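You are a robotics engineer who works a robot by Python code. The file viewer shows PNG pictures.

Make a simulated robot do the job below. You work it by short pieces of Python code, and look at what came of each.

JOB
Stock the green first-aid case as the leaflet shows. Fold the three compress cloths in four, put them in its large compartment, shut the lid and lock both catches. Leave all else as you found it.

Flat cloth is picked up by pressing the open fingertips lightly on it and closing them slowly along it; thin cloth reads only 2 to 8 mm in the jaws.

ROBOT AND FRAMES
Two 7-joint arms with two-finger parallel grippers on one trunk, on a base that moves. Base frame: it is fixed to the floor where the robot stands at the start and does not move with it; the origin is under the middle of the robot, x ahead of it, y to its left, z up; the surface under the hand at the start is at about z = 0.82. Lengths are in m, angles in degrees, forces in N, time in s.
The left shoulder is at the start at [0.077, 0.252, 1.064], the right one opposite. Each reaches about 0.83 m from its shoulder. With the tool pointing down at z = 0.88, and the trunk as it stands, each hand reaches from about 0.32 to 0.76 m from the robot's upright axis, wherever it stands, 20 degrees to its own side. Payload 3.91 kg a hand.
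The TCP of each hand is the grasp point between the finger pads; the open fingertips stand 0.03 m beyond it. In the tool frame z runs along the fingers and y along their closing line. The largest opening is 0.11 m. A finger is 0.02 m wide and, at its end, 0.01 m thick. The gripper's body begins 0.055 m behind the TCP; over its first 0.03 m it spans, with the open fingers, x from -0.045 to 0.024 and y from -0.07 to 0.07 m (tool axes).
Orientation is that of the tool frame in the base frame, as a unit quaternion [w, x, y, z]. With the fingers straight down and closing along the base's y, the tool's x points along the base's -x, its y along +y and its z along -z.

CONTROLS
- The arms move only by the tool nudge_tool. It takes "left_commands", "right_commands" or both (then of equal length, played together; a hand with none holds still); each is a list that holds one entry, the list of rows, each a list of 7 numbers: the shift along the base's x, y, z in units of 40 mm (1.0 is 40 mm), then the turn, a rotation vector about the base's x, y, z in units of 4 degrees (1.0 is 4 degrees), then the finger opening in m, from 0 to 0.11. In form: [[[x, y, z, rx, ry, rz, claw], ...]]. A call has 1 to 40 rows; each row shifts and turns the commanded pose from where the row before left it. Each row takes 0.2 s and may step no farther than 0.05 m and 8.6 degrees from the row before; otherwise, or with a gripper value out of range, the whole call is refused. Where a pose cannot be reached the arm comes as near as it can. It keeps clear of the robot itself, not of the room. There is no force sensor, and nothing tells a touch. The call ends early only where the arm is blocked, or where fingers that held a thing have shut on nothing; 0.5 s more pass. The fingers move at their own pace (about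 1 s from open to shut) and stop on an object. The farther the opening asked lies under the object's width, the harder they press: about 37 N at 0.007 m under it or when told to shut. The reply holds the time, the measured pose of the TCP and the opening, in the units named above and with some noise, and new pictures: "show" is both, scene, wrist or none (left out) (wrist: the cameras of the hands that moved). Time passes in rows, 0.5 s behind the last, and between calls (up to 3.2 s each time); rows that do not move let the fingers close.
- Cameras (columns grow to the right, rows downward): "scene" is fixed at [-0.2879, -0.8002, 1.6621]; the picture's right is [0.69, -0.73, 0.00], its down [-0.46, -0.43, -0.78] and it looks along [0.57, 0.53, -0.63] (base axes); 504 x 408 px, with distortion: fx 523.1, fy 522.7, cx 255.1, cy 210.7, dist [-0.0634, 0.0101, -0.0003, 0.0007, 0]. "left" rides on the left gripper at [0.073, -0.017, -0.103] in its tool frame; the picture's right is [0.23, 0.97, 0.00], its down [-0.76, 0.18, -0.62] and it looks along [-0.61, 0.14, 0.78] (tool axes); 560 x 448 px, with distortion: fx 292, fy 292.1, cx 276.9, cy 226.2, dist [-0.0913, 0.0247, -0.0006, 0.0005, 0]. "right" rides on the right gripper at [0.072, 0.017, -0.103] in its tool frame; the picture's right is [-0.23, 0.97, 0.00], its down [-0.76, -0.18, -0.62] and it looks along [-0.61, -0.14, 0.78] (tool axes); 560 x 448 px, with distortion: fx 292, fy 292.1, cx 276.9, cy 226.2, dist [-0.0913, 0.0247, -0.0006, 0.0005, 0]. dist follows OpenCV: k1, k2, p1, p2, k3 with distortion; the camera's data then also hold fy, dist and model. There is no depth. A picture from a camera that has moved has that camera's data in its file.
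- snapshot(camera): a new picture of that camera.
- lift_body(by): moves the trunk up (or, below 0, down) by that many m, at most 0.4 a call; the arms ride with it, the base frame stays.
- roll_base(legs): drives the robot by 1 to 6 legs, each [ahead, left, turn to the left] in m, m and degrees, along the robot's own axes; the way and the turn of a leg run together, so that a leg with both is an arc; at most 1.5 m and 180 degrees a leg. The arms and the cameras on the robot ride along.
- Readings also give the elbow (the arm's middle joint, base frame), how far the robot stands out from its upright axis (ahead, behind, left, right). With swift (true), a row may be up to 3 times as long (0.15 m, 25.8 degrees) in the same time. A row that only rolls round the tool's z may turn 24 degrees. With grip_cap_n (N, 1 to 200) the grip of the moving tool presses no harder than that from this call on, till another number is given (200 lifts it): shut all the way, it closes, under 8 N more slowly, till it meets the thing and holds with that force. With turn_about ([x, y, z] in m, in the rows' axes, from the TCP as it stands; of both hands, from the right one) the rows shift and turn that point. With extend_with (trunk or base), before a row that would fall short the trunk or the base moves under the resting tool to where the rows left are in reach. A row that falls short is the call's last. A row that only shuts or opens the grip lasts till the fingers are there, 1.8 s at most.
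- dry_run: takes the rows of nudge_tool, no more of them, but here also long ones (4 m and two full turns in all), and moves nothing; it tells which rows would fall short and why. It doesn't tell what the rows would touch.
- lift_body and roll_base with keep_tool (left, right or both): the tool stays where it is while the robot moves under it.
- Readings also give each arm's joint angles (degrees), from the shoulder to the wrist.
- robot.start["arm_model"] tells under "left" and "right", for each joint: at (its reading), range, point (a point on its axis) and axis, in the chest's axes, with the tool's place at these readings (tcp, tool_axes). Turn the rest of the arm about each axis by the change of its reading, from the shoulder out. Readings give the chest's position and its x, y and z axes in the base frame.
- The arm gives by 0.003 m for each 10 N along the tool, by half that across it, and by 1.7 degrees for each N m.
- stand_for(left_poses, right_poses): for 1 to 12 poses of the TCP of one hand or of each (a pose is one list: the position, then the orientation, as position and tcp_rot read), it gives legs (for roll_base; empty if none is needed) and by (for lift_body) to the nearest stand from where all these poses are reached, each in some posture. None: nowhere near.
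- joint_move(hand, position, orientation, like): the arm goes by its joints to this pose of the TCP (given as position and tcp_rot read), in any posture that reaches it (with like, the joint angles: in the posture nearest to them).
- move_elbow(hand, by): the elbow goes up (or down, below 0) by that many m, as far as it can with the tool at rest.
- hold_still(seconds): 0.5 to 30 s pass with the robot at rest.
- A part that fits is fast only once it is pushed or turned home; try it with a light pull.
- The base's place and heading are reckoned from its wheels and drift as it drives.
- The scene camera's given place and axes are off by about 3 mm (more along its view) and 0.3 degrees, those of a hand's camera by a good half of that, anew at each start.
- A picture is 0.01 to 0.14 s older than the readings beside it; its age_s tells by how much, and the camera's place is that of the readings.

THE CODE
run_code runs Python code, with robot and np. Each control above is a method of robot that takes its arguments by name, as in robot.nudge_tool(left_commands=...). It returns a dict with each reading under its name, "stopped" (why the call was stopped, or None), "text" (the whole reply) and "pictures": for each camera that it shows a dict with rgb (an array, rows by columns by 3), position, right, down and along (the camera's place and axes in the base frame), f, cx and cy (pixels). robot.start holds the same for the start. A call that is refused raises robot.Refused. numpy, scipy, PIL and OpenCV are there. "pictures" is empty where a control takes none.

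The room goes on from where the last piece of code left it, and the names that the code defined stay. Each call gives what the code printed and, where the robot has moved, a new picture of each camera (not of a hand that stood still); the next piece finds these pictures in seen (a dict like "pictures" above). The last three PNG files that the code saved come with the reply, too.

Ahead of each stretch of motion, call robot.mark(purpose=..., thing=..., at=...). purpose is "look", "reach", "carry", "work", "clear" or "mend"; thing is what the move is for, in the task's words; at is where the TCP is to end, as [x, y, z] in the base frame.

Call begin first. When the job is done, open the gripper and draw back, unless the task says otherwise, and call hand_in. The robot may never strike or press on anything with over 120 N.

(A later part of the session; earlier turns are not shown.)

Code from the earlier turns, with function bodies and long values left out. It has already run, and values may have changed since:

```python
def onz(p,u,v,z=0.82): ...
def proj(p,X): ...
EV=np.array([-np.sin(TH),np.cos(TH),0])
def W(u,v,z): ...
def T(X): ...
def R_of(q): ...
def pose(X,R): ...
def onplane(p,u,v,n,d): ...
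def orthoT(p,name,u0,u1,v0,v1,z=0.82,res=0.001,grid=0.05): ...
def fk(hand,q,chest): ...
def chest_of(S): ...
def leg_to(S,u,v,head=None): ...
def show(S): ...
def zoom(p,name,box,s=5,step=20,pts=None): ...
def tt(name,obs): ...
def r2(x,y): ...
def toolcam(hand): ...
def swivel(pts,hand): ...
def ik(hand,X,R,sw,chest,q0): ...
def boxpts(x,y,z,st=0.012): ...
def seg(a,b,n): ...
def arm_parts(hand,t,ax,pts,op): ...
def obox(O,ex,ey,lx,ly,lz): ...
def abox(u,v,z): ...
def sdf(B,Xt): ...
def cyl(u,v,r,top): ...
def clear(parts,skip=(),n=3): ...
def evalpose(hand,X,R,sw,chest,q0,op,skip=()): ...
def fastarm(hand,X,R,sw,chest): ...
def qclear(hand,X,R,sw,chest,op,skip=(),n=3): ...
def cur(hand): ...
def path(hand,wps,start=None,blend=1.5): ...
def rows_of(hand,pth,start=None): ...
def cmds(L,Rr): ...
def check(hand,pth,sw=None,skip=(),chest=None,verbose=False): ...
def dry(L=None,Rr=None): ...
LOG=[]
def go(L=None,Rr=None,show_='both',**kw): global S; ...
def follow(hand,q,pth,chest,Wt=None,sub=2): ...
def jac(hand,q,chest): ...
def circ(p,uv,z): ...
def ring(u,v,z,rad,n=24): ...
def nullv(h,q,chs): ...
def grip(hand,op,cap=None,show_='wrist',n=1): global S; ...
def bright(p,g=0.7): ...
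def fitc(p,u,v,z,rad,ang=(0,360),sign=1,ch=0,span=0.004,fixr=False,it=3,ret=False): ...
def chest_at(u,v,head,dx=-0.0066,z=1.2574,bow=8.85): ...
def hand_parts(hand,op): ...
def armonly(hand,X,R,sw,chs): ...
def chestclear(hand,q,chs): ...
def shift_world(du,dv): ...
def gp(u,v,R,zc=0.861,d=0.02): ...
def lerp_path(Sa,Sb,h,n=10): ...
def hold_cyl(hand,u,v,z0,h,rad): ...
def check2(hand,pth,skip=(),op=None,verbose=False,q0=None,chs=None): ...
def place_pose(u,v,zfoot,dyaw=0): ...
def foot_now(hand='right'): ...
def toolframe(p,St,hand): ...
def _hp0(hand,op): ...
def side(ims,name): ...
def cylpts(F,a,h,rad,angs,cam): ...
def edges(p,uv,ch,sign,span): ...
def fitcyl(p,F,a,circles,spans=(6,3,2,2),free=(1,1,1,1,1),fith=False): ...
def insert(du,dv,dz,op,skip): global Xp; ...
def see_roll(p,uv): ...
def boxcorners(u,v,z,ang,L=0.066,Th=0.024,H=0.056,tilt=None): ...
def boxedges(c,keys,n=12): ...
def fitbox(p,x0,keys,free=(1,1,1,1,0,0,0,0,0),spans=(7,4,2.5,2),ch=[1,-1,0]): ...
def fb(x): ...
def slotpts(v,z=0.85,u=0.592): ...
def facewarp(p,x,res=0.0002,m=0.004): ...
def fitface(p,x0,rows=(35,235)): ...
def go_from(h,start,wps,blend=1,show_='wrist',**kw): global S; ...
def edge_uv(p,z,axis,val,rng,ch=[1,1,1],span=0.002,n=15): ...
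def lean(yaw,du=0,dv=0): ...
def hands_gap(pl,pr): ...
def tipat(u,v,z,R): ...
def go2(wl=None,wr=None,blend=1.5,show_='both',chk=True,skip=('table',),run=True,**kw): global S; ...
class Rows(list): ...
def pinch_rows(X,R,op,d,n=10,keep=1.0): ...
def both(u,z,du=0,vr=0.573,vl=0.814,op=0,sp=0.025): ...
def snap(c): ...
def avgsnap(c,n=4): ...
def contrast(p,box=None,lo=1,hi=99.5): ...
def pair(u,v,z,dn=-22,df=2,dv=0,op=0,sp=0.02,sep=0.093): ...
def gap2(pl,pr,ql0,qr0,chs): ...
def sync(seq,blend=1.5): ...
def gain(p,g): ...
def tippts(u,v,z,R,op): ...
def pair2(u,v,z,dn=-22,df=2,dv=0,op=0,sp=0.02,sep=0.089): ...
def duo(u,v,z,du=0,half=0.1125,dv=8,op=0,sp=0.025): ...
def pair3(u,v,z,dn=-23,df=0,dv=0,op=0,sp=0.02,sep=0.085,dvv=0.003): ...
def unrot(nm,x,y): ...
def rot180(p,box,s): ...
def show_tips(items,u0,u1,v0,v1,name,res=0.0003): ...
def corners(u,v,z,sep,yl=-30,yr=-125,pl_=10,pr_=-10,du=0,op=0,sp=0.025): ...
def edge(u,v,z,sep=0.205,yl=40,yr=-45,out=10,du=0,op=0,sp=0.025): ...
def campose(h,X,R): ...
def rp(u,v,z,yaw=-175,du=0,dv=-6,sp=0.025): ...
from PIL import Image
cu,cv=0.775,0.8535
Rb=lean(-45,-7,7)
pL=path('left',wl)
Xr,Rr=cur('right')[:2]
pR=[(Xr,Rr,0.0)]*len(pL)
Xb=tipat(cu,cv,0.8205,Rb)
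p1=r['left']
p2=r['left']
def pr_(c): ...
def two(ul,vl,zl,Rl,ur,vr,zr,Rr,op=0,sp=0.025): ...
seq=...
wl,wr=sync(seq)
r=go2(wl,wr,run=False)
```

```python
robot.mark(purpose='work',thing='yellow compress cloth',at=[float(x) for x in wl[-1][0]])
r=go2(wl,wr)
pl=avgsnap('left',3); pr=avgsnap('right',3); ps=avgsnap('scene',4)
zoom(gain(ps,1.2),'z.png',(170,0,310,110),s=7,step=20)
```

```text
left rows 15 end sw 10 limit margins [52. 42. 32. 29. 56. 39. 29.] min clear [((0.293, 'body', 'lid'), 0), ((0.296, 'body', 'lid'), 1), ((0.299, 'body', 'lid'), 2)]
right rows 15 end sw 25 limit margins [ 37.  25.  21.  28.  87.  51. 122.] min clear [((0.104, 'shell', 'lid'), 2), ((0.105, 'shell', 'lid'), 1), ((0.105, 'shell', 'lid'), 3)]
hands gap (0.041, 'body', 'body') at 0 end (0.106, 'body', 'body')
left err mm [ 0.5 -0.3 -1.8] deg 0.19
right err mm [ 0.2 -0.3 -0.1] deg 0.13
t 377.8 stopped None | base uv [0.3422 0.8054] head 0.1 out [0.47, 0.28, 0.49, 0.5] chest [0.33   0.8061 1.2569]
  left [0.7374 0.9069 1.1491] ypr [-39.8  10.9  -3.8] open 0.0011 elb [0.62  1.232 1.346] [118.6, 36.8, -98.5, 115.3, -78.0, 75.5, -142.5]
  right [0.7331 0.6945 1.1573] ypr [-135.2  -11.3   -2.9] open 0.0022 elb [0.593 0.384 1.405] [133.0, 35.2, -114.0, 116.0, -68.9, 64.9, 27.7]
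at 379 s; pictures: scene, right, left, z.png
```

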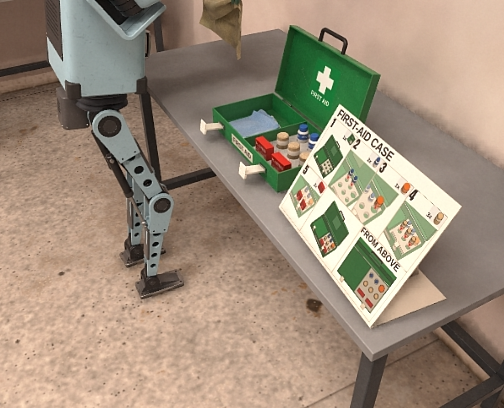

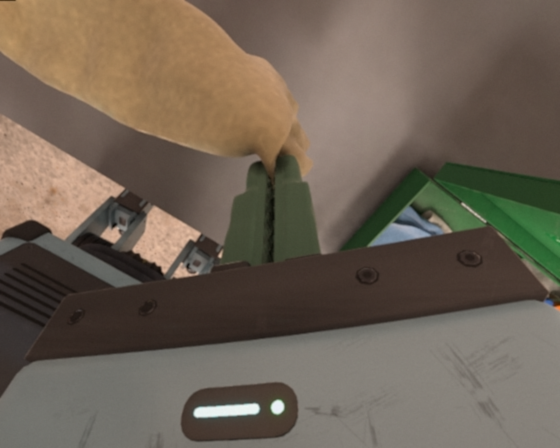

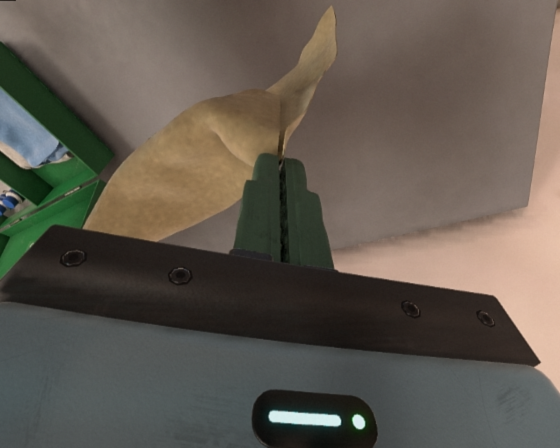

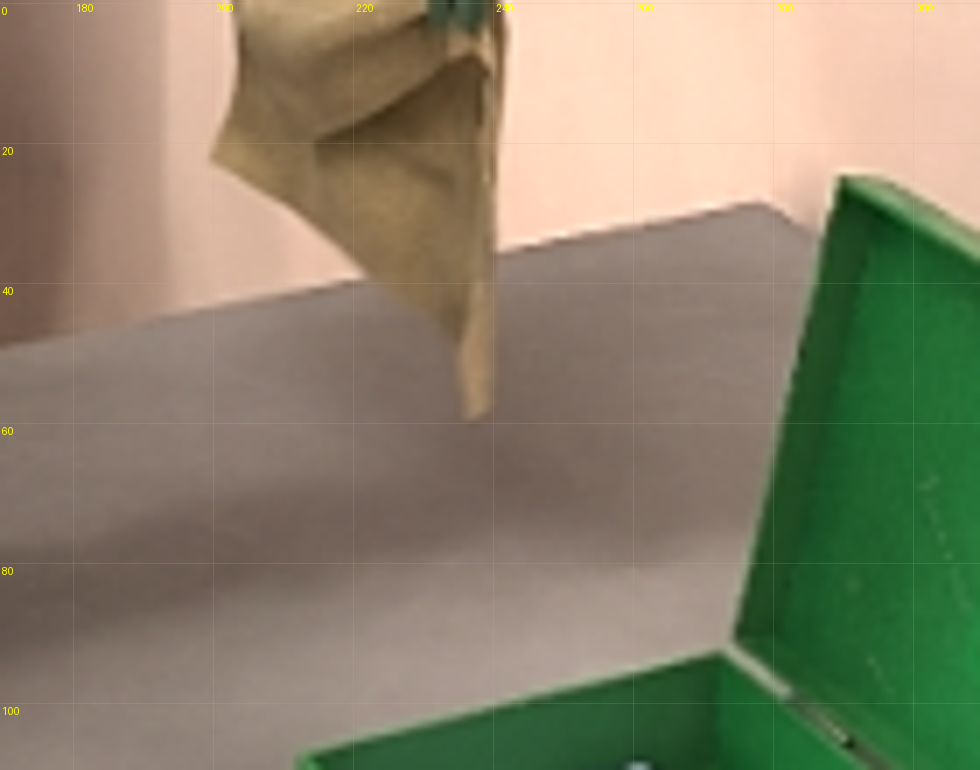

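```python
tt('LL',[(pl,332,6),(ps,199.5,22.2)])
tt('LR',[(pr,312,165),(ps,237,59.3)])
zoom(gain(pl,1.4),'z1.png',(60,0,380,260),s=3,step=40)
zoom(gain(pr,1.3),'z2.png',(0,0,360,260),s=3,step=40)
for nm,X in [('Ltip',W(0.741,0.902,1.12)),('Rtip',W(0.736,0.70,1.128)),('L bottom',W(0.741,0.92,0.86)),('R bottom',W(0.736,0.68,0.86))]:
    print(nm,np.round(proj(ps,X),1),np.round(proj(pl,X),1),np.round(proj(pr,X),1))
```

```text
LL [0.7059 0.9473 0.9986] [0.0032, 0.0032]
LR [0.7156 0.6573 0.9602] [0.0027, 0.0027]
Ltip [[210.7  -9.5]] [[279.2 179.3]] [[-117.4  -95.3]]
Rtip [[234.8   4.2]] [[ 56.  258.2]] [[277.2 177.8]]
L bottom [[212.2  58.8]] [[316.7  28.7]] [[150.7  12.3]]
R bottom [[239.1  83. ]] [[160.1 109.6]] [[307.6 121.8]]
at 379 s; pictures: z1.png, z2.png
```

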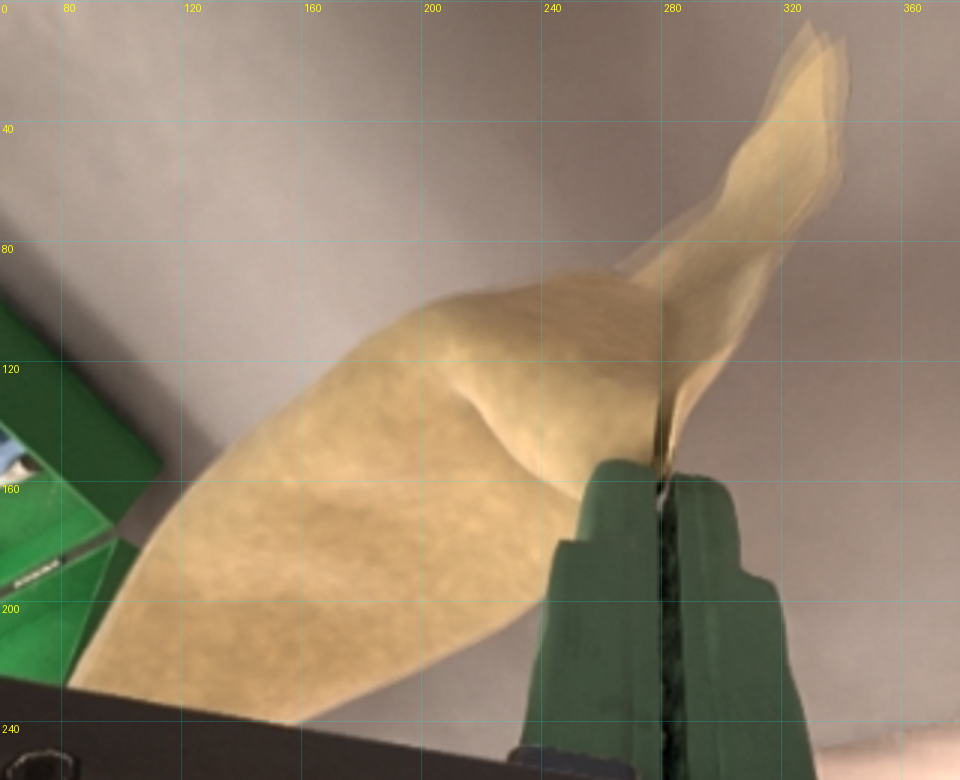

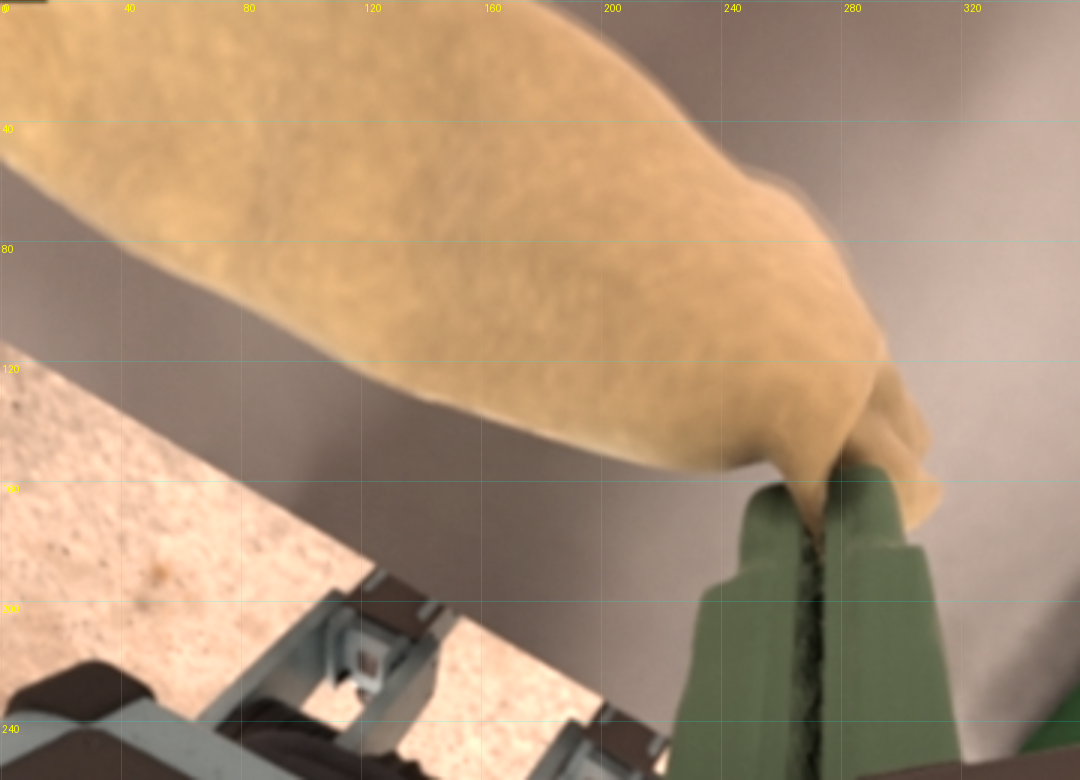

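```python
pl=avgsnap('left',4); pr=avgsnap('right',4); ps=avgsnap('scene',10)
zoom(gain(ps,1.35),'z.png',(190,0,255,65),s=14,step=10)
def ray_pts(p,x,y,vs):
    out=[]
    P=T(p['position']); Q=T(onz(p,x,y,0.82)) if True else None
    d=Q-P
    for v in vs:
        t=(v-P[1])/d[1]; out.append(P+t*d)
    return out
print(onz(ps,214,20,0.82))
for (x,y) in [(214.5,20.5),(225,14),(237,8),(199.5,22.2),(237,59)]:
    for Pq in ray_pts(ps,x,y,[0.66,0.70,0.74,0.78,0.82,0.86,0.90,0.94]):
        X=W(*Pq)
        print((x,y),np.round(Pq,3),'L',np.round(proj(pl,X)[0]),'R',np.round(proj(pr,X)[0]))
    print()
Image.fromarray(gain(pl,1.4)['rgb'].astype(np.uint8)).resize((1120,896),Image.LANCZOS).save('l.png')
Image.fromarray(gain(pr,1.2)['rgb'].astype(np.uint8)).resize((1120,896),Image.LANCZOS).save('r.png')
```

```text
[1.3816 1.0405 0.82  ]
(214.5, 20.5) [0.644 0.66  1.102] L [-61. 171.] R [260. 290.]
(214.5, 20.5) [0.662 0.7   1.087] L [  1. 159.] R [230. 238.]
(214.5, 20.5) [0.679 0.74  1.072] L [ 60. 147.] R [199. 185.]
(214.5, 20.5) [0.697 0.78  1.057] L [119. 134.] R [169. 133.]
(214.5, 20.5) [0.714 0.82  1.042] L [179. 123.] R [140.  81.]
(214.5, 20.5) [0.732 0.86  1.028] L [238. 112.] R [112.  31.]
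(214.5, 20.5) [0.749 0.9   1.013] L [295. 102.] R [ 84. -19.]
(214.5, 20.5) [0.767 0.94  0.998] L [350.  94.] R [ 54. -72.]

(225, 14) [0.681 0.66  1.116] L [-23. 217.] R [286. 270.]
(225, 14) [0.7   0.7   1.102] L [ 34. 206.] R [251. 209.]
(225, 14) [0.718 0.74  1.087] L [ 91. 195.] R [216. 146.]
(225, 14) [0.737 0.78  1.073] L [148. 185.] R [182.  84.]
(225, 14) [0.755 0.82  1.059] L [205. 175.] R [149.  24.]
(225, 14) [0.774 0.86  1.044] L [261. 165.] R [116. -36.]
(225, 14) [0.792 0.9   1.03 ] L [316. 156.] R [  81. -100.]
(225, 14) [0.811 0.94  1.015] L [367. 148.] R [  35. -180.]

(237, 8) [0.724 0.66  1.129] L [ 19. 259.] R [326. 234.]
(237, 8) [0.743 0.7   1.115] L [ 72. 250.] R [287. 159.]
(237, 8) [0.763 0.74  1.1  ] L [126. 241.] R [247.  84.]
(237, 8) [0.783 0.78  1.086] L [180. 232.] R [207.   9.]
(237, 8) [0.802 0.82  1.072] L [234. 224.] R [168. -64.]
(237, 8) [0.822 0.86  1.058] L [286. 215.] R [ 125. -147.]
(237, 8) [0.842 0.9   1.044] L [336. 207.] R [  66. -267.]
(237, 8) [0.861 0.94  1.03 ] L [383. 199.] R [ -36. -482.]

(199.5, 22.2) [0.593 0.66  1.105] L [-182.  109.] R [229. 330.]
(199.5, 22.2) [0.609 0.7   1.09 ] L [-90.  99.] R [200. 284.]
(199.5, 22.2) [0.625 0.74  1.075] L [-15.  85.] R [171. 238.]
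(199.5, 22.2) [0.642 0.78  1.061] L [54. 70.] R [143. 191.]
(199.5, 22.2) [0.658 0.82  1.046] L [122.  55.] R [116. 144.]
(199.5, 22.2) [0.674 0.86  1.031] L [190.  41.] R [89. 99.]
(199.5, 22.2) [0.69  0.9   1.016] L [258.  28.] R [64. 55.]
(199.5, 22.2) [0.706 0.94  1.001] L [322.  18.] R [38. 10.]

(237, 59) [0.72  0.66  0.959] L [109. 144.] R [315. 159.]
(237, 59) [0.739 0.7   0.94 ] L [149. 136.] R [295. 120.]
(237, 59) [0.759 0.74  0.922] L [187. 129.] R [275.  82.]
(237, 59) [0.779 0.78  0.903] L [225. 122.] R [256.  45.]
(237, 59) [0.798 0.82  0.885] L [262. 115.] R [237.   9.]
(237, 59) [0.818 0.86  0.866] L [297. 110.] R [219. -25.]
(237, 59) [0.837 0.9   0.847] L [330. 104.] R [201. -59.]
(237, 59) [0.857 0.94  0.829] L [361. 100.] R [184. -93.]
at 381 s; pictures: z.png, l.png, r.png
```

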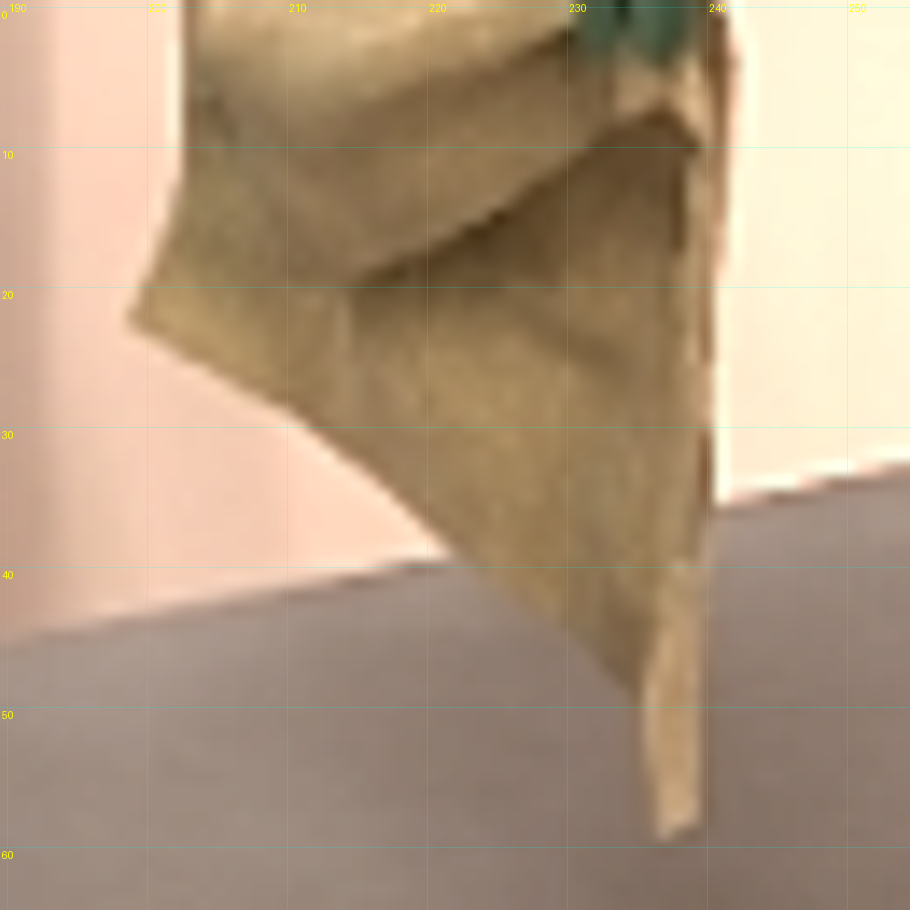

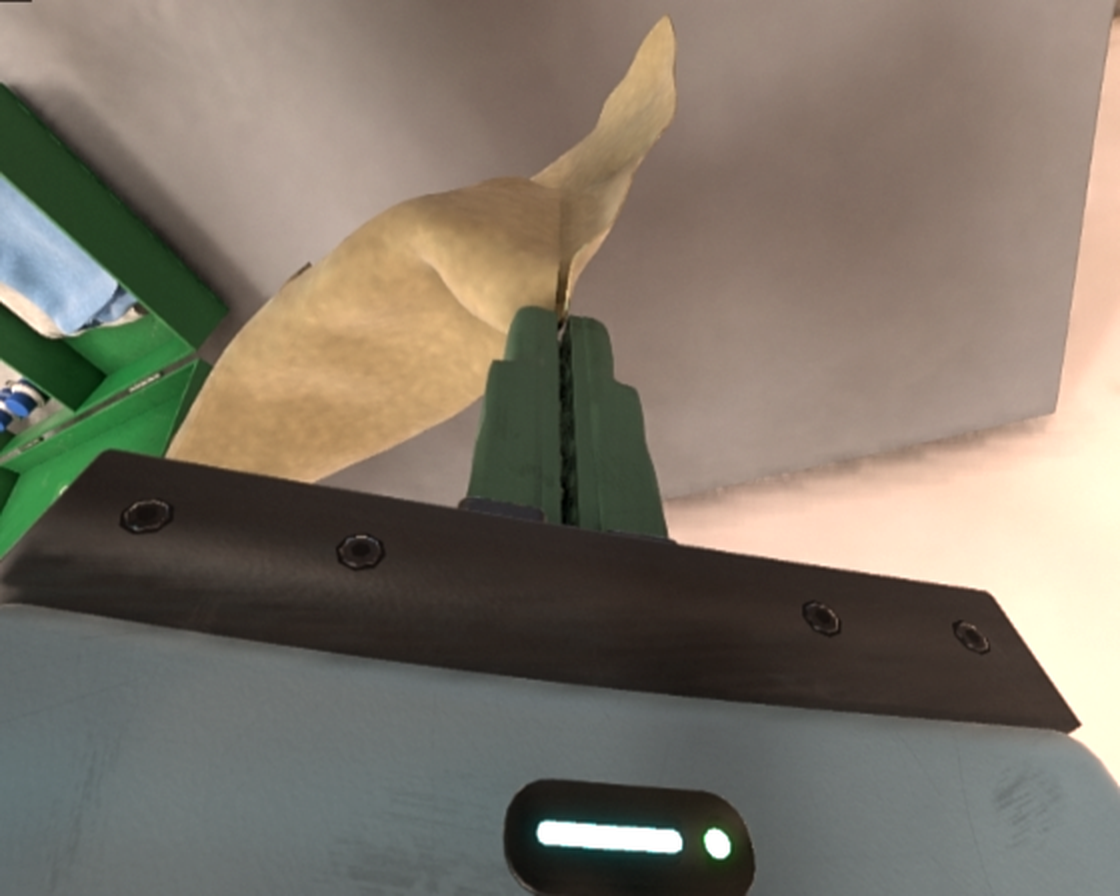

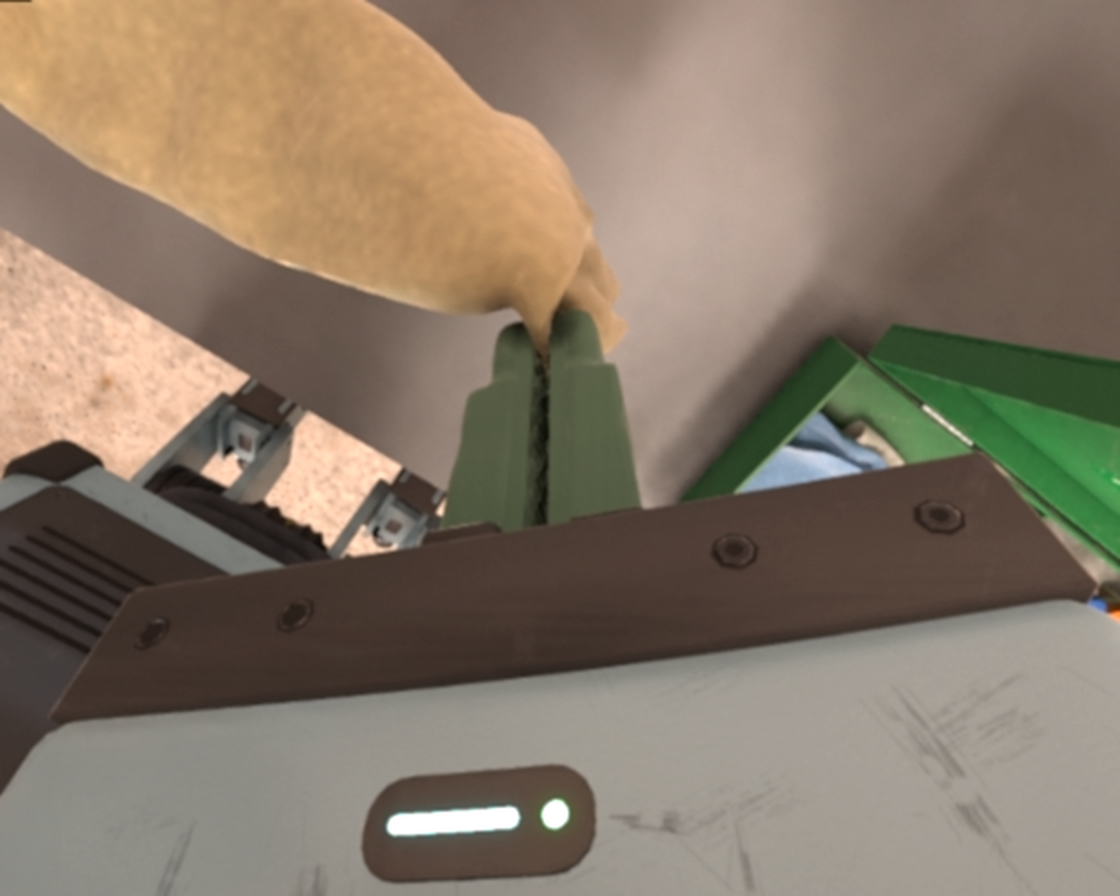

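```python
print(len(LOG), type(LOG[-1]))
for i in range(max(0,len(LOG)-22),len(LOG)):
    e=LOG[i]
    if isinstance(e,tuple): print(i,[type(x) for x in e]); continue
    ks=list(e.get('pictures',{}).keys())
    try:
        print(i,round(e['time'],1) if 'time' in e else None,ks,np.round(T(np.array(e['left']['position'])),3),round(e['left']['opening'],4),np.round(T(np.array(e['right']['position'])),3),round(e['right']['opening'],4))
    except Exception as ex:
        print(i,list(e.keys())); break
```

```text
114 <class 'dict'>
92 ['stopped', 'text', 'time', 'left_position', 'left_tcp_rot', 'left_opening', 'left_joint angles', 'left_elbow', 'right_position', 'right_tcp_rot', 'right_opening', 'right_joint angles', 'right_elbow', "right joints allow a turn about the tool's z of", 'trunk travel left (down, up)', 'robot x, y, heading', 'stands out', 'chest position', 'chest axes', 'pictures']
at 381 s; pictures: none, as the robot has not moved
```

```python
for i in range(max(0,len(LOG)-22),len(LOG)):
    e=LOG[i]
    ks=list(e.get('pictures',{}).keys())
    print(i,round(e['time'],1),ks,np.round(T(np.array(e['left_position'])),3),round(e['left_opening'],4),np.round(T(np.array(e['right_position'])),3),round(e['right_opening'],4))
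```

```text
92 283.6 ['scene', 'right'] [0.743 0.97  0.852] 0.0055 [0.646 0.97  0.859] 0.0055
93 286.7 ['scene', 'right', 'left'] [0.69  1.057 1.007] 0.0055 [0.593 1.054 1.009] 0.0029
94 295.9 ['scene', 'right', 'left'] [0.695 0.371 0.886] 0.0055 [0.598 0.367 0.888] 0.0029
95 299.3 ['scene', 'right', 'left'] [0.7   0.401 1.001] 0.051 [0.582 0.398 1.004] 0.051
96 308.8 ['scene', 'right', 'left'] [0.856 0.911 1.   ] 0.051 [0.856 0.726 0.99 ] 0.051
97 313.3 ['scene', 'right', 'left'] [0.919 0.88  0.885] 0.0451 [0.915 0.742 0.884] 0.0451
98 315.0 ['scene', 'right', 'left'] [0.922 0.877 0.853] 0.0451 [0.914 0.743 0.857] 0.044
99 323.1 ['scene', 'right', 'left'] [0.922 0.877 0.855] 0.002 [0.915 0.743 0.858] 0.0024
100 326.6 ['scene', 'right', 'left'] [0.887 0.966 1.16 ] 0.002 [0.886 0.736 1.166] 0.0024
101 329.0 ['scene', 'right', 'left'] [0.886 1.035 1.09 ] 0.002 [0.888 0.697 1.096] 0.0024
102 334.1 ['scene', 'right', 'left'] [0.673 1.033 0.863] 0.002 [0.673 0.698 0.869] 0.0024
103 337.3 ['scene', 'left'] [0.814 0.875 0.92 ] 0.044 [0.673 0.698 0.869] 0.0024
104 339.3 ['scene', 'right', 'left'] [0.791 0.841 0.85 ] 0.0411 [0.675 0.697 0.868] 0.0024
105 343.1 ['scene', 'left'] [0.792 0.84  0.85 ] 0.0026 [0.675 0.697 0.869] 0.0024
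106 346.7 ['scene', 'right', 'left'] [0.812 0.935 1.146] 0.0026 [0.808 0.727 1.152] 0.0024
107 348.8 ['scene', 'left'] [0.813 0.949 1.146] 0.0 [0.809 0.723 1.151] 0.0024
108 357.8 ['scene', 'right', 'left'] [0.714 0.915 0.986] 0.0497 [0.845 0.757 1.215] 0.0024
109 365.9 ['scene', 'right', 'left'] [0.654 0.859 0.974] 0.0396 [0.9   0.777 0.876] 0.0022
110 367.7 ['scene', 'left'] [0.737 0.828 0.953] 0.0757 [0.9   0.777 0.876] 0.0022
111 370.5 ['left'] [0.772 0.856 0.851] 0.0356 [0.9   0.777 0.876] 0.0022
112 374.3 ['scene', 'left'] [0.772 0.856 0.851] 0.0011 [0.9   0.777 0.876] 0.0022
113 377.8 ['scene', 'right', 'left'] [0.737 0.907 1.149] 0.0011 [0.733 0.694 1.157] 0.0022
at 381 s; pictures: none, as the robot has not moved
```

```python
def mont(items,name,cols=3,sz=(500,400)):
    n=len(items); rows=(n+cols-1)//cols
    im=Image.new('RGB',(cols*sz[0],rows*sz[1]))
    from PIL import ImageDraw
    for k,(p,box,lab,g) in enumerate(items):
        a=Image.fromarray(np.clip(p['rgb'].astype(float)*g,0,255).astype(np.uint8))
        if box: a=a.crop(box)
        a=a.resize(sz,Image.LANCZOS); ImageDraw.Draw(a).text((4,4),lab,fill=(255,255,0))
        im.paste(a,((k%cols)*sz[0],(k//cols)*sz[1]))
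    im.save(name)
P=lambda i,c:LOG[i]['pictures'][c]
mont([(P(i,'right'),(110,0,450,272),'R%d'%i,1.25) for i in (96,97,98,99,100,101)],'m1.png')
mont([(P(i,'scene'),(170,0,310,112),'S%d'%i,1.25) for i in (100,101,102,106,107,108)],'m2.png')
mont([(P(102,'right'),None,'R102',1.2),(P(103,'left'),None,'L103',1.3),(P(106,'right'),None,'R106',1.2),(P(106,'left'),None,'L106',1.3),(P(108,'right'),None,'R108',1.2),(P(108,'left'),None,'L108',1.3)],'m3.png')
```

```text
at 381 s; pictures: m1.png, m2.png, m3.png
```

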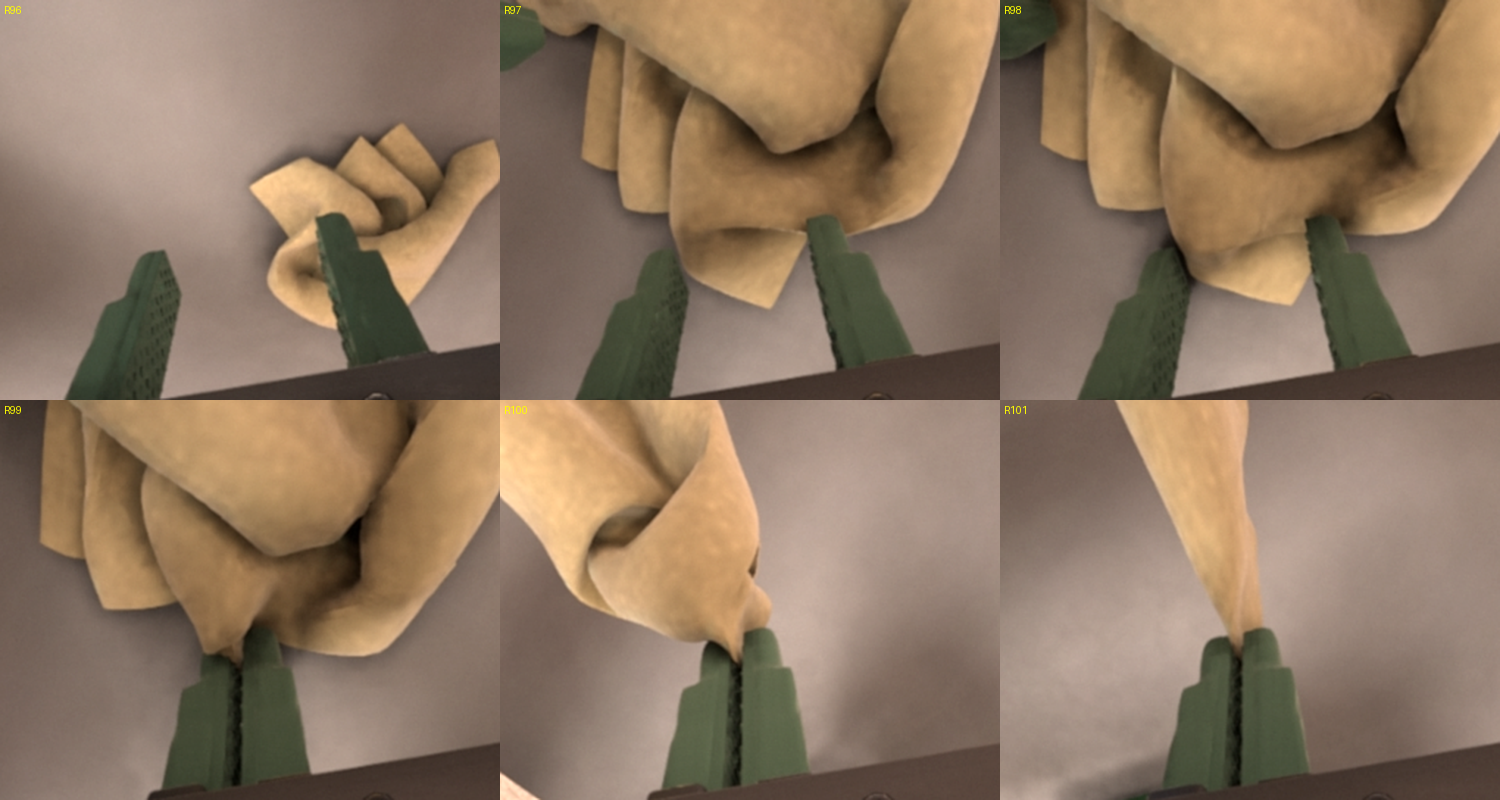

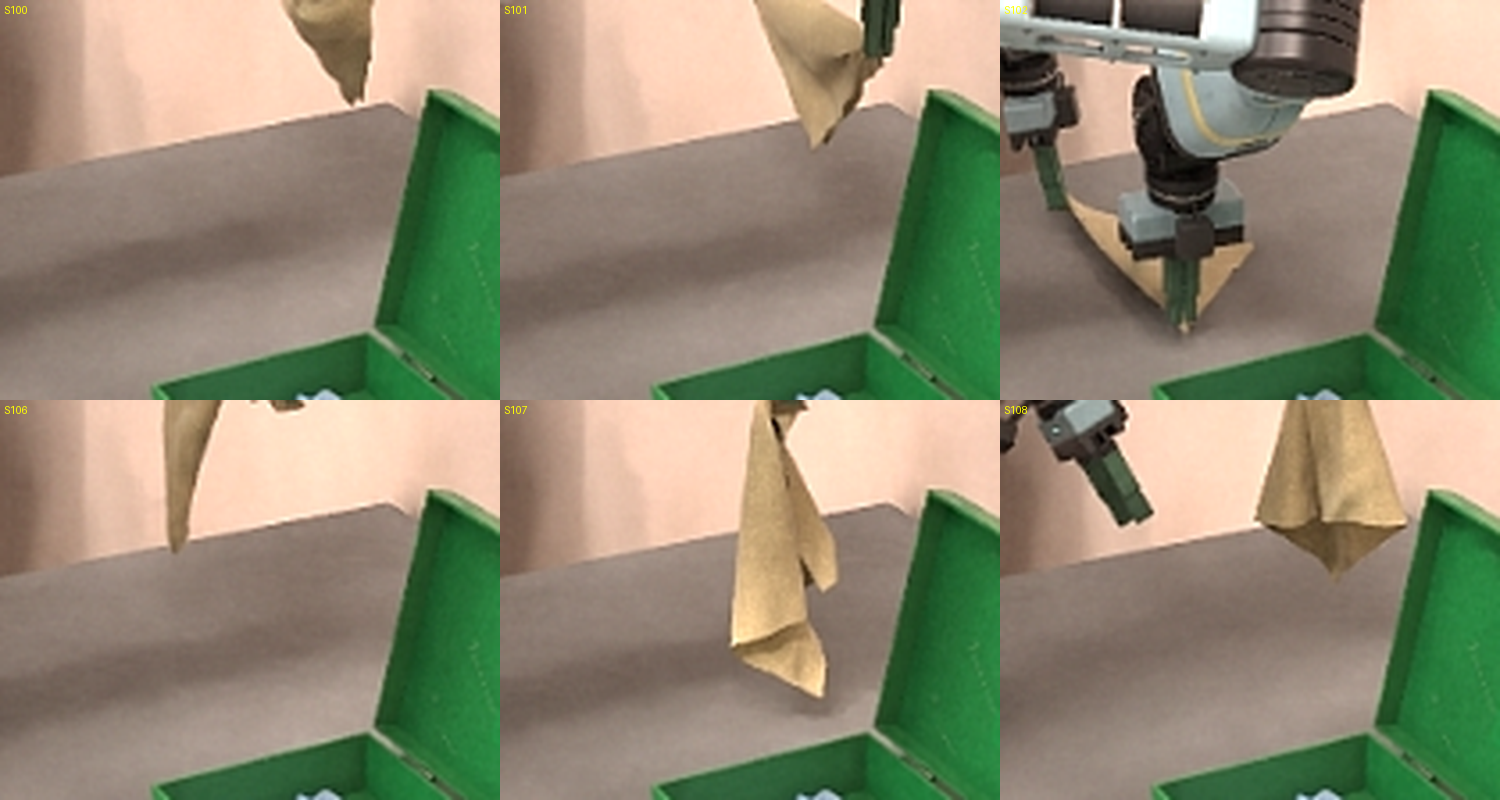

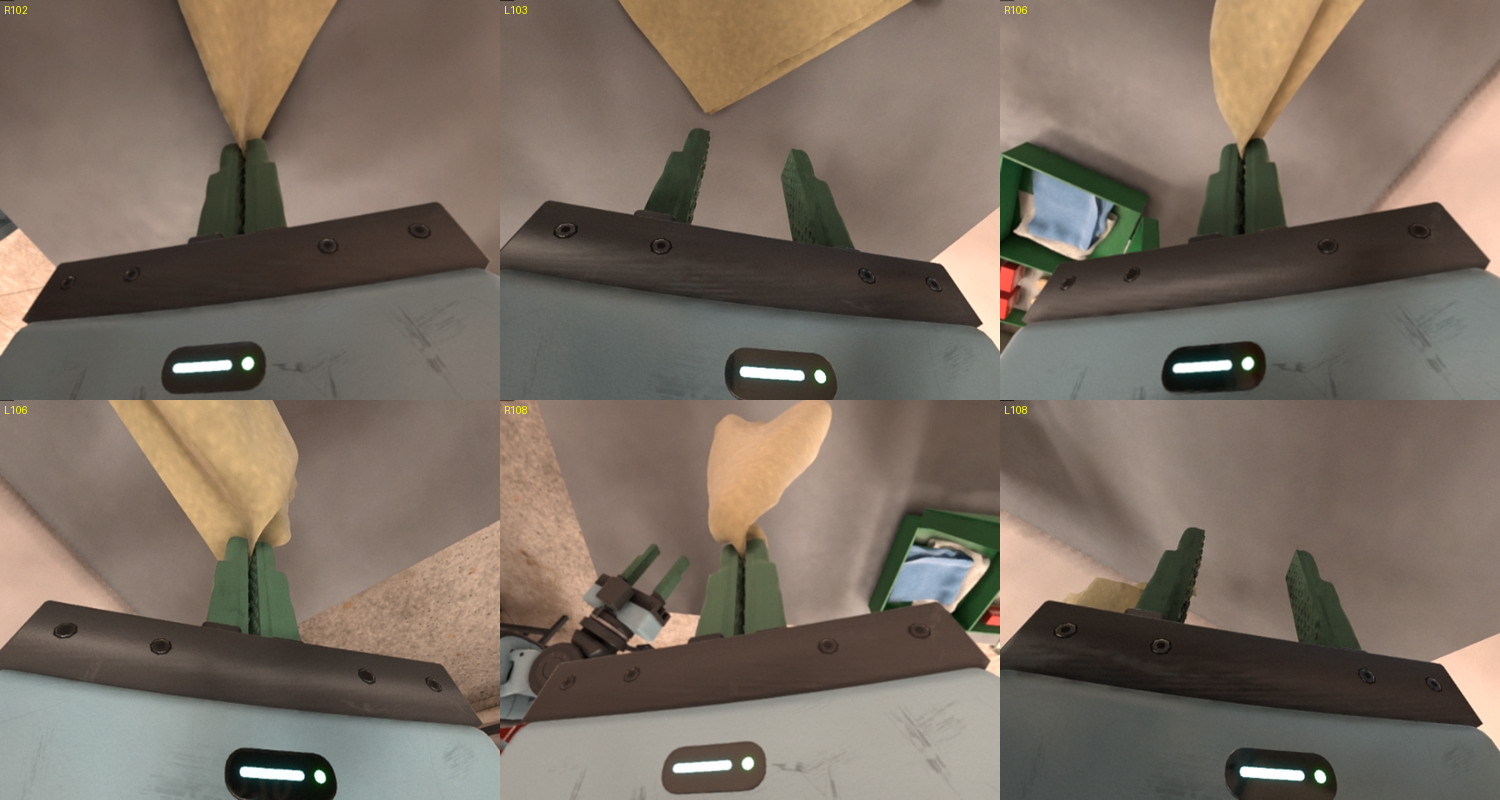

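```python
seq=[two(0.740,0.910,0.295,lean(-54,-4,5),0.736,0.694,0.295,lean(-108,-4,-5),sp=0.008)]
wl,wr=sync(seq)
r=go2(wl,wr,run=False)
for (x,y) in [(242,34),(284,35),(264,51)]:
    print([np.round(q,3).tolist() for q in ray_pts(LOG[108]['pictures']['scene'],x,y,[0.74,0.8,0.86])])
```

```text
left rows 14 end sw 12 limit margins [51. 58. 48. 29. 86. 35. 15.] min clear [((0.376, 'body', 'lid'), 0), ((0.376, 'body', 'lid'), 1), ((0.376, 'body', 'lid'), 2)]
right rows 14 end sw 23 limit margins [ 37.  56.  33.  28.  95.  44. 145.] min clear [((0.171, 'body', 'lid'), 6), ((0.171, 'body', 'lid'), 7), ((0.171, 'body', 'lid'), 8)]
hands gap (0.093, 'body', 'cam') at 13 end (0.093, 'body', 'cam')
every row is in reach
[[0.78, 0.74, 1.009], [0.81, 0.8, 0.984], [0.84, 0.86, 0.959]]
[[0.95, 0.74, 0.975], [0.986, 0.8, 0.95], [1.023, 0.86, 0.924]]
[[0.868, 0.74, 0.931], [0.901, 0.8, 0.903], [0.935, 0.86, 0.875]]
at 381 s; pictures: scene
```

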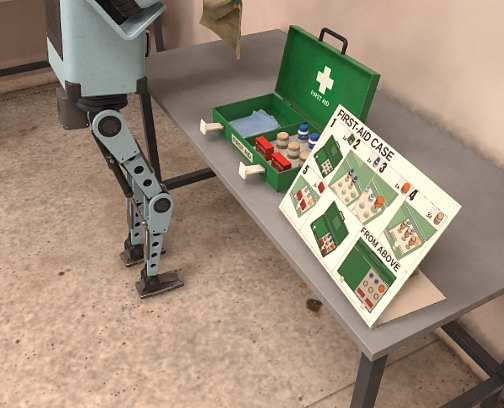

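```python
robot.mark(purpose='work',thing='yellow compress cloth',at=[float(x) for x in wl[-1][0]])
r=go2(wl,wr)
def look3(box=(170,0,310,110),s=7):
    global pl,pr,ps
    pl=avgsnap('left',1); pr=avgsnap('right',1); ps=avgsnap('scene',3)
    zoom(gain(ps,1.3),'z.png',box,s=s,step=20)
look3()
```

```text
left rows 14 end sw 12 limit margins [51. 58. 48. 29. 86. 35. 15.] min clear [((0.376, 'body', 'lid'), 0), ((0.376, 'body', 'lid'), 1), ((0.376, 'body', 'lid'), 2)]
right rows 14 end sw 23 limit margins [ 37.  56.  33.  28.  95.  44. 145.] min clear [((0.171, 'body', 'lid'), 6), ((0.171, 'body', 'lid'), 7), ((0.171, 'body', 'lid'), 8)]
hands gap (0.093, 'body', 'cam') at 13 end (0.093, 'body', 'cam')
left err mm [-0.1 -0.4 -1.6] deg 0.24
right err mm [ 0.6 -0.1  0.2] deg 0.25
t 383.8 stopped None | base uv [0.3422 0.8054] head 0.1 out [0.45, 0.28, 0.48, 0.48] chest [0.3298 0.8062 1.257 ]
  left [0.7378 0.9122 1.1447] ypr [-53.9   6.5   0.5] open 0.0011 elb [0.627 1.222 1.346] [118.1, 34.6, -98.5, 113.2, -77.5, 80.5, -156.4]
  right [0.7345 0.6913 1.153 ] ypr [-108.    -5.9    2.1] open 0.0022 elb [0.604 0.396 1.399] [130.6, 33.1, -112.0, 113.5, -69.1, 71.2, 1.2]
at 384 s; pictures: scene, right, left, z.png
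```

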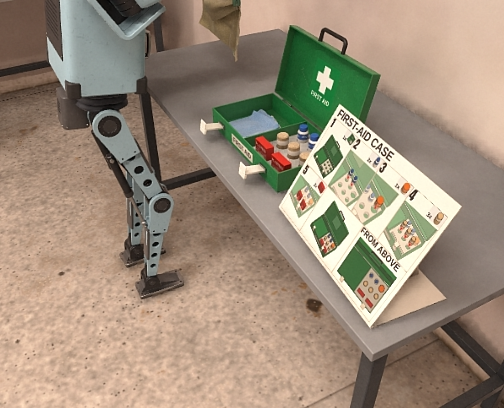

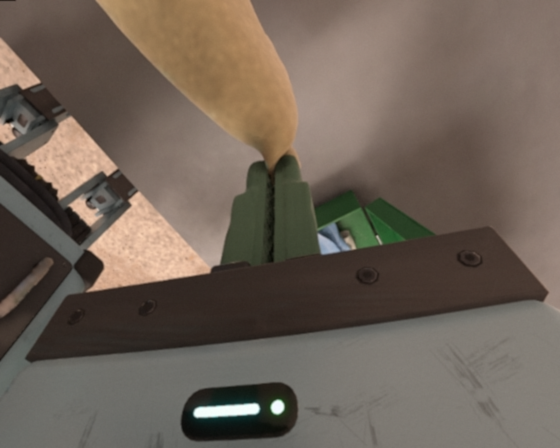

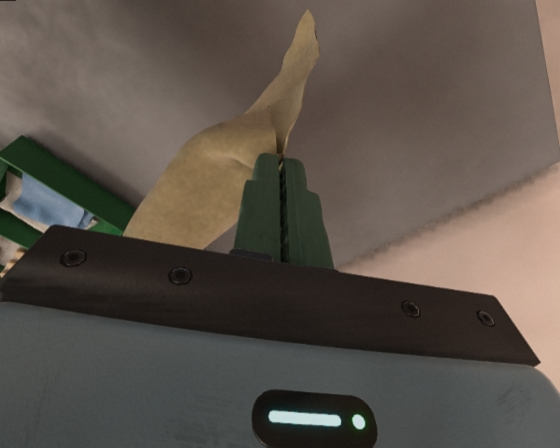

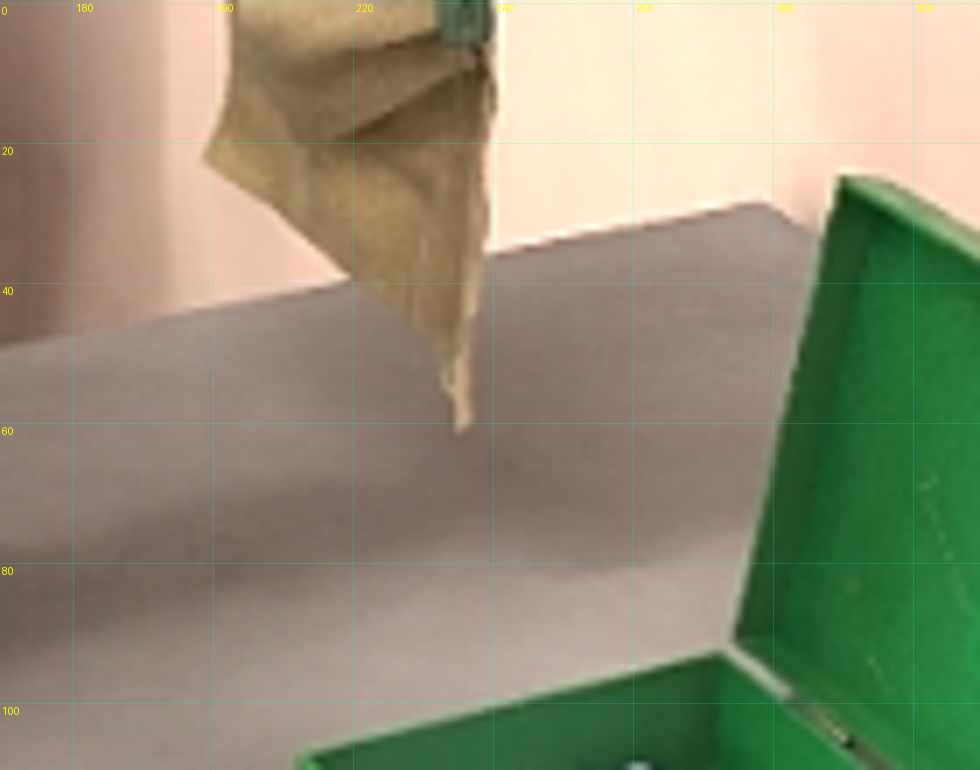

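```python
def pairpose(u,v,z,th,sep=0.216,yl=-54,yr=-108,out=5,du=-4,sp=0.03,dz=0):
    c,s=np.cos(np.radians(th)),np.sin(np.radians(th))
    ev=np.array([-s,c]); eu=np.array([c,s])
    L=np.array([u,v])+ev*sep/2; Rr=np.array([u,v])-ev*sep/2
    ll=eu*du+ev*out; lr=eu*du-ev*out
    return two(L[0],L[1],z+dz/2,lean(yl+th,ll[0],ll[1]),Rr[0],Rr[1],z-dz/2,lean(yr+th,lr[0],lr[1]),sp=sp)
seq=[pairpose(0.75,0.80,0.25,20),pairpose(0.76,0.80,0.205,42)]
wl,wr=sync(seq)
r=go2(wl,wr,run=False)
```

```text
left rows 8 end sw 17 limit margins [52. 50. 40. 21. 73. 35. 18.] min clear [((0.337, 'body', 'lid'), 7), ((0.339, 'body', 'lid'), 6), ((0.343, 'body', 'lid'), 5)]
right rows 8 end sw 19 limit margins [ 40.  46.  35.  31.  91.  44. 117.] min clear [((0.141, 'shell', 'lid'), 7), ((0.144, 'shell', 'lid'), 6), ((0.155, 'body', 'lid'), 2)]
hands gap (0.091, 'body', 'cam') at 1 end (0.095, 'body', 'cam')
every row is in reach
at 384 s; pictures: scene
```

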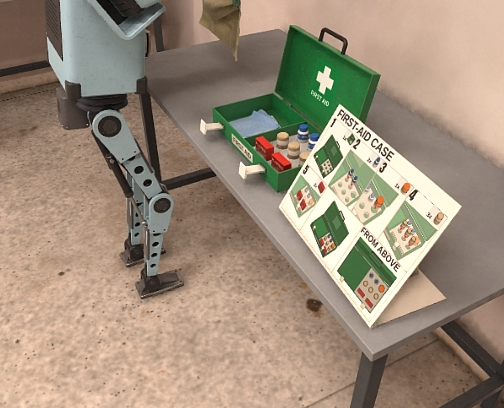

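```python
robot.mark(purpose='look',thing='yellow compress cloth',at=[float(x) for x in wl[-1][0]])
r=go2(wl,wr)
pl=avgsnap('left',1); pr=avgsnap('right',1); ps=avgsnap('scene',4)
zoom(gain(ps,1.35),'z.png',(185,0,285,100),s=10,step=10)
```

```text
left rows 8 end sw 17 limit margins [52. 50. 40. 21. 73. 35. 18.] min clear [((0.337, 'body', 'lid'), 7), ((0.339, 'body', 'lid'), 6), ((0.343, 'body', 'lid'), 5)]
right rows 8 end sw 19 limit margins [ 40.  46.  35.  31.  91.  44. 117.] min clear [((0.141, 'shell', 'lid'), 7), ((0.144, 'shell', 'lid'), 6), ((0.155, 'body', 'lid'), 2)]
hands gap (0.091, 'body', 'cam') at 1 end (0.095, 'body', 'cam')
left err mm [-0.2  0.  -1.7] deg 0.12
right err mm [ 0.5  0.3 -0.3] deg 0.33
t 386.1 stopped None | base uv [0.3422 0.8054] head 0.1 out [0.56, 0.28, 0.44, 0.43] chest [0.33   0.8063 1.2568]
  left [0.6842 0.8808 1.0546] ypr [-12.    6.4   0.2] open 0.0011 elb [0.653 1.182 1.323] [113.5, 26.9, -107.1, 123.2, -91.1, 73.8, -96.4]
  right [0.833  0.7167 1.0625] ypr [-65.8  -6.2   2.1] open 0.0024 elb [0.66  0.45  1.318] [112.4, 22.9, -110.2, 86.9, -72.5, 70.9, -55.2]
at 387 s; pictures: scene, right, left, z.png
```

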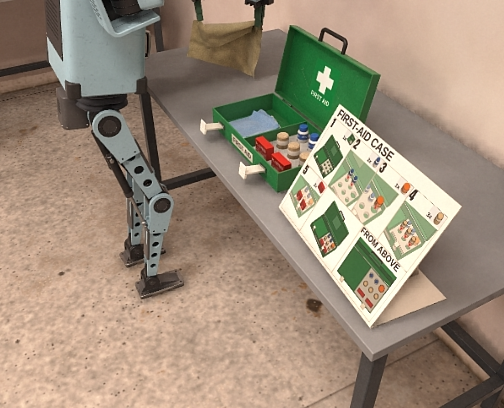

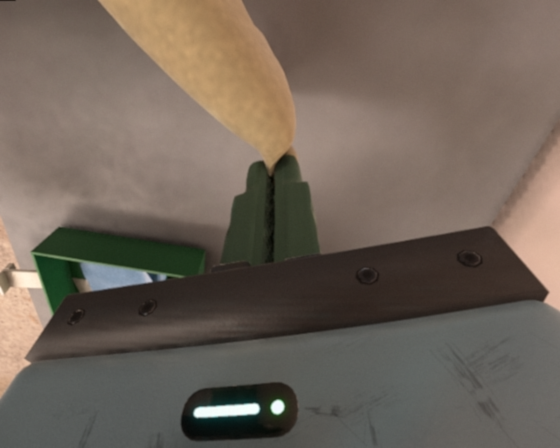

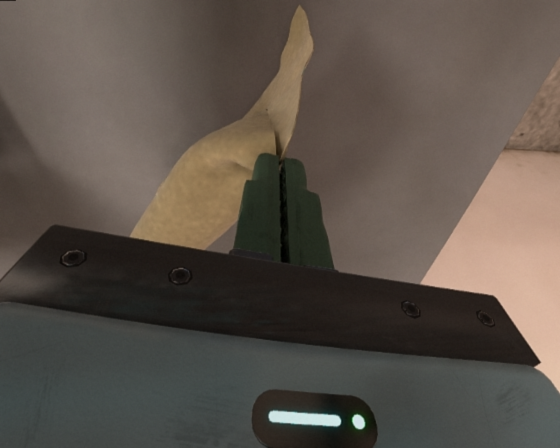

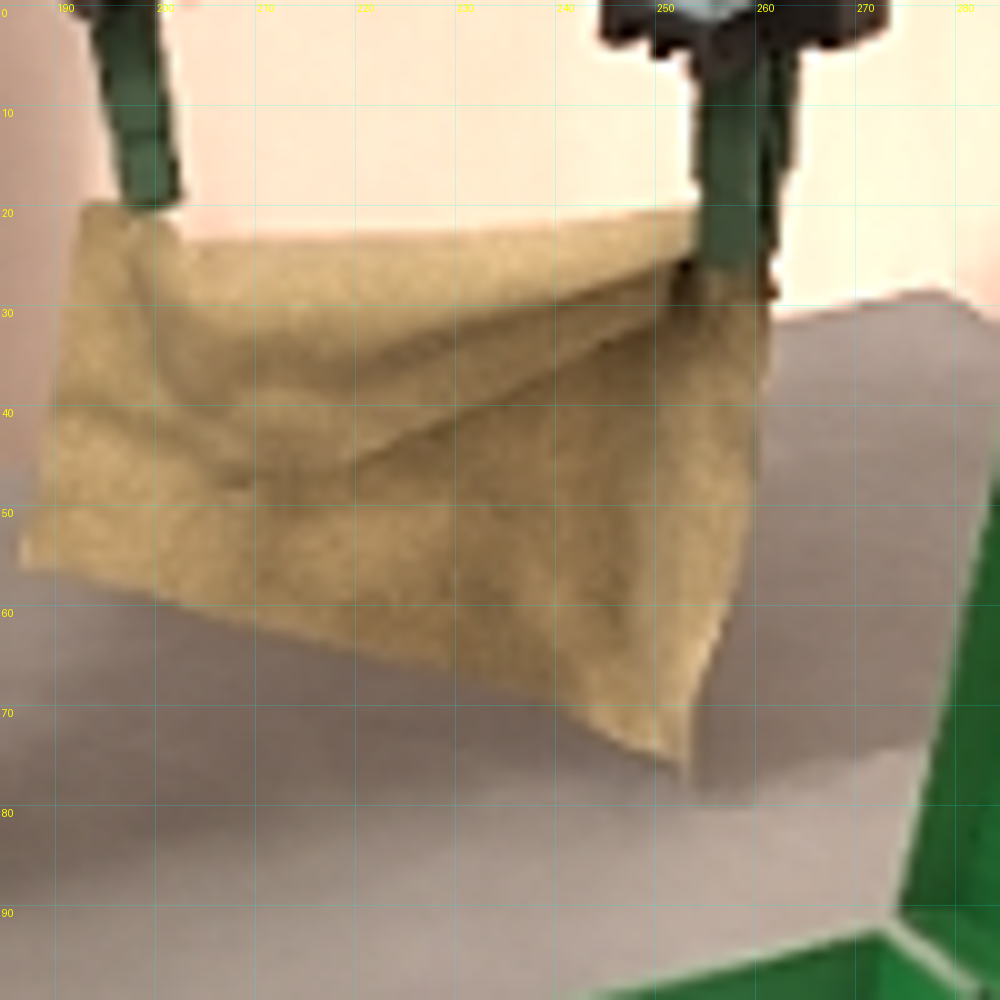

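```python
ps=avgsnap('scene',24); pl=avgsnap('left',6); pr=avgsnap('right',6)
def enh(p,box,name,s=10,lo=None,hi=None,ch=None):
    a=p['rgb'].astype(float)[box[1]:box[3],box[0]:box[2]]
    g=a[...,:2].mean(2)
    lo=np.percentile(g,3) if lo is None else lo; hi=np.percentile(g,75) if hi is None else hi
    a=np.clip((a-lo)/(hi-lo),0,1)*255
    Image.fromarray(a.astype(np.uint8)).resize((a.shape[1]*s,a.shape[0]*s),Image.BICUBIC).save(name)
enh(ps,(180,10,270,85),'e1.png',s=12,lo=45,hi=185)
enh(pl,(120,0,340,260),'e2.png',s=4,lo=40,hi=150)
enh(pr,(80,0,340,220),'e3.png',s=4,lo=60,hi=200)
tt('LL',[(pl,300,7),(ps,186.8,56)])
```

```text
LL [0.6275 0.8918 0.9038] [0.0007, 0.0007]
at 387 s; pictures: e1.png, e2.png, e3.png
```

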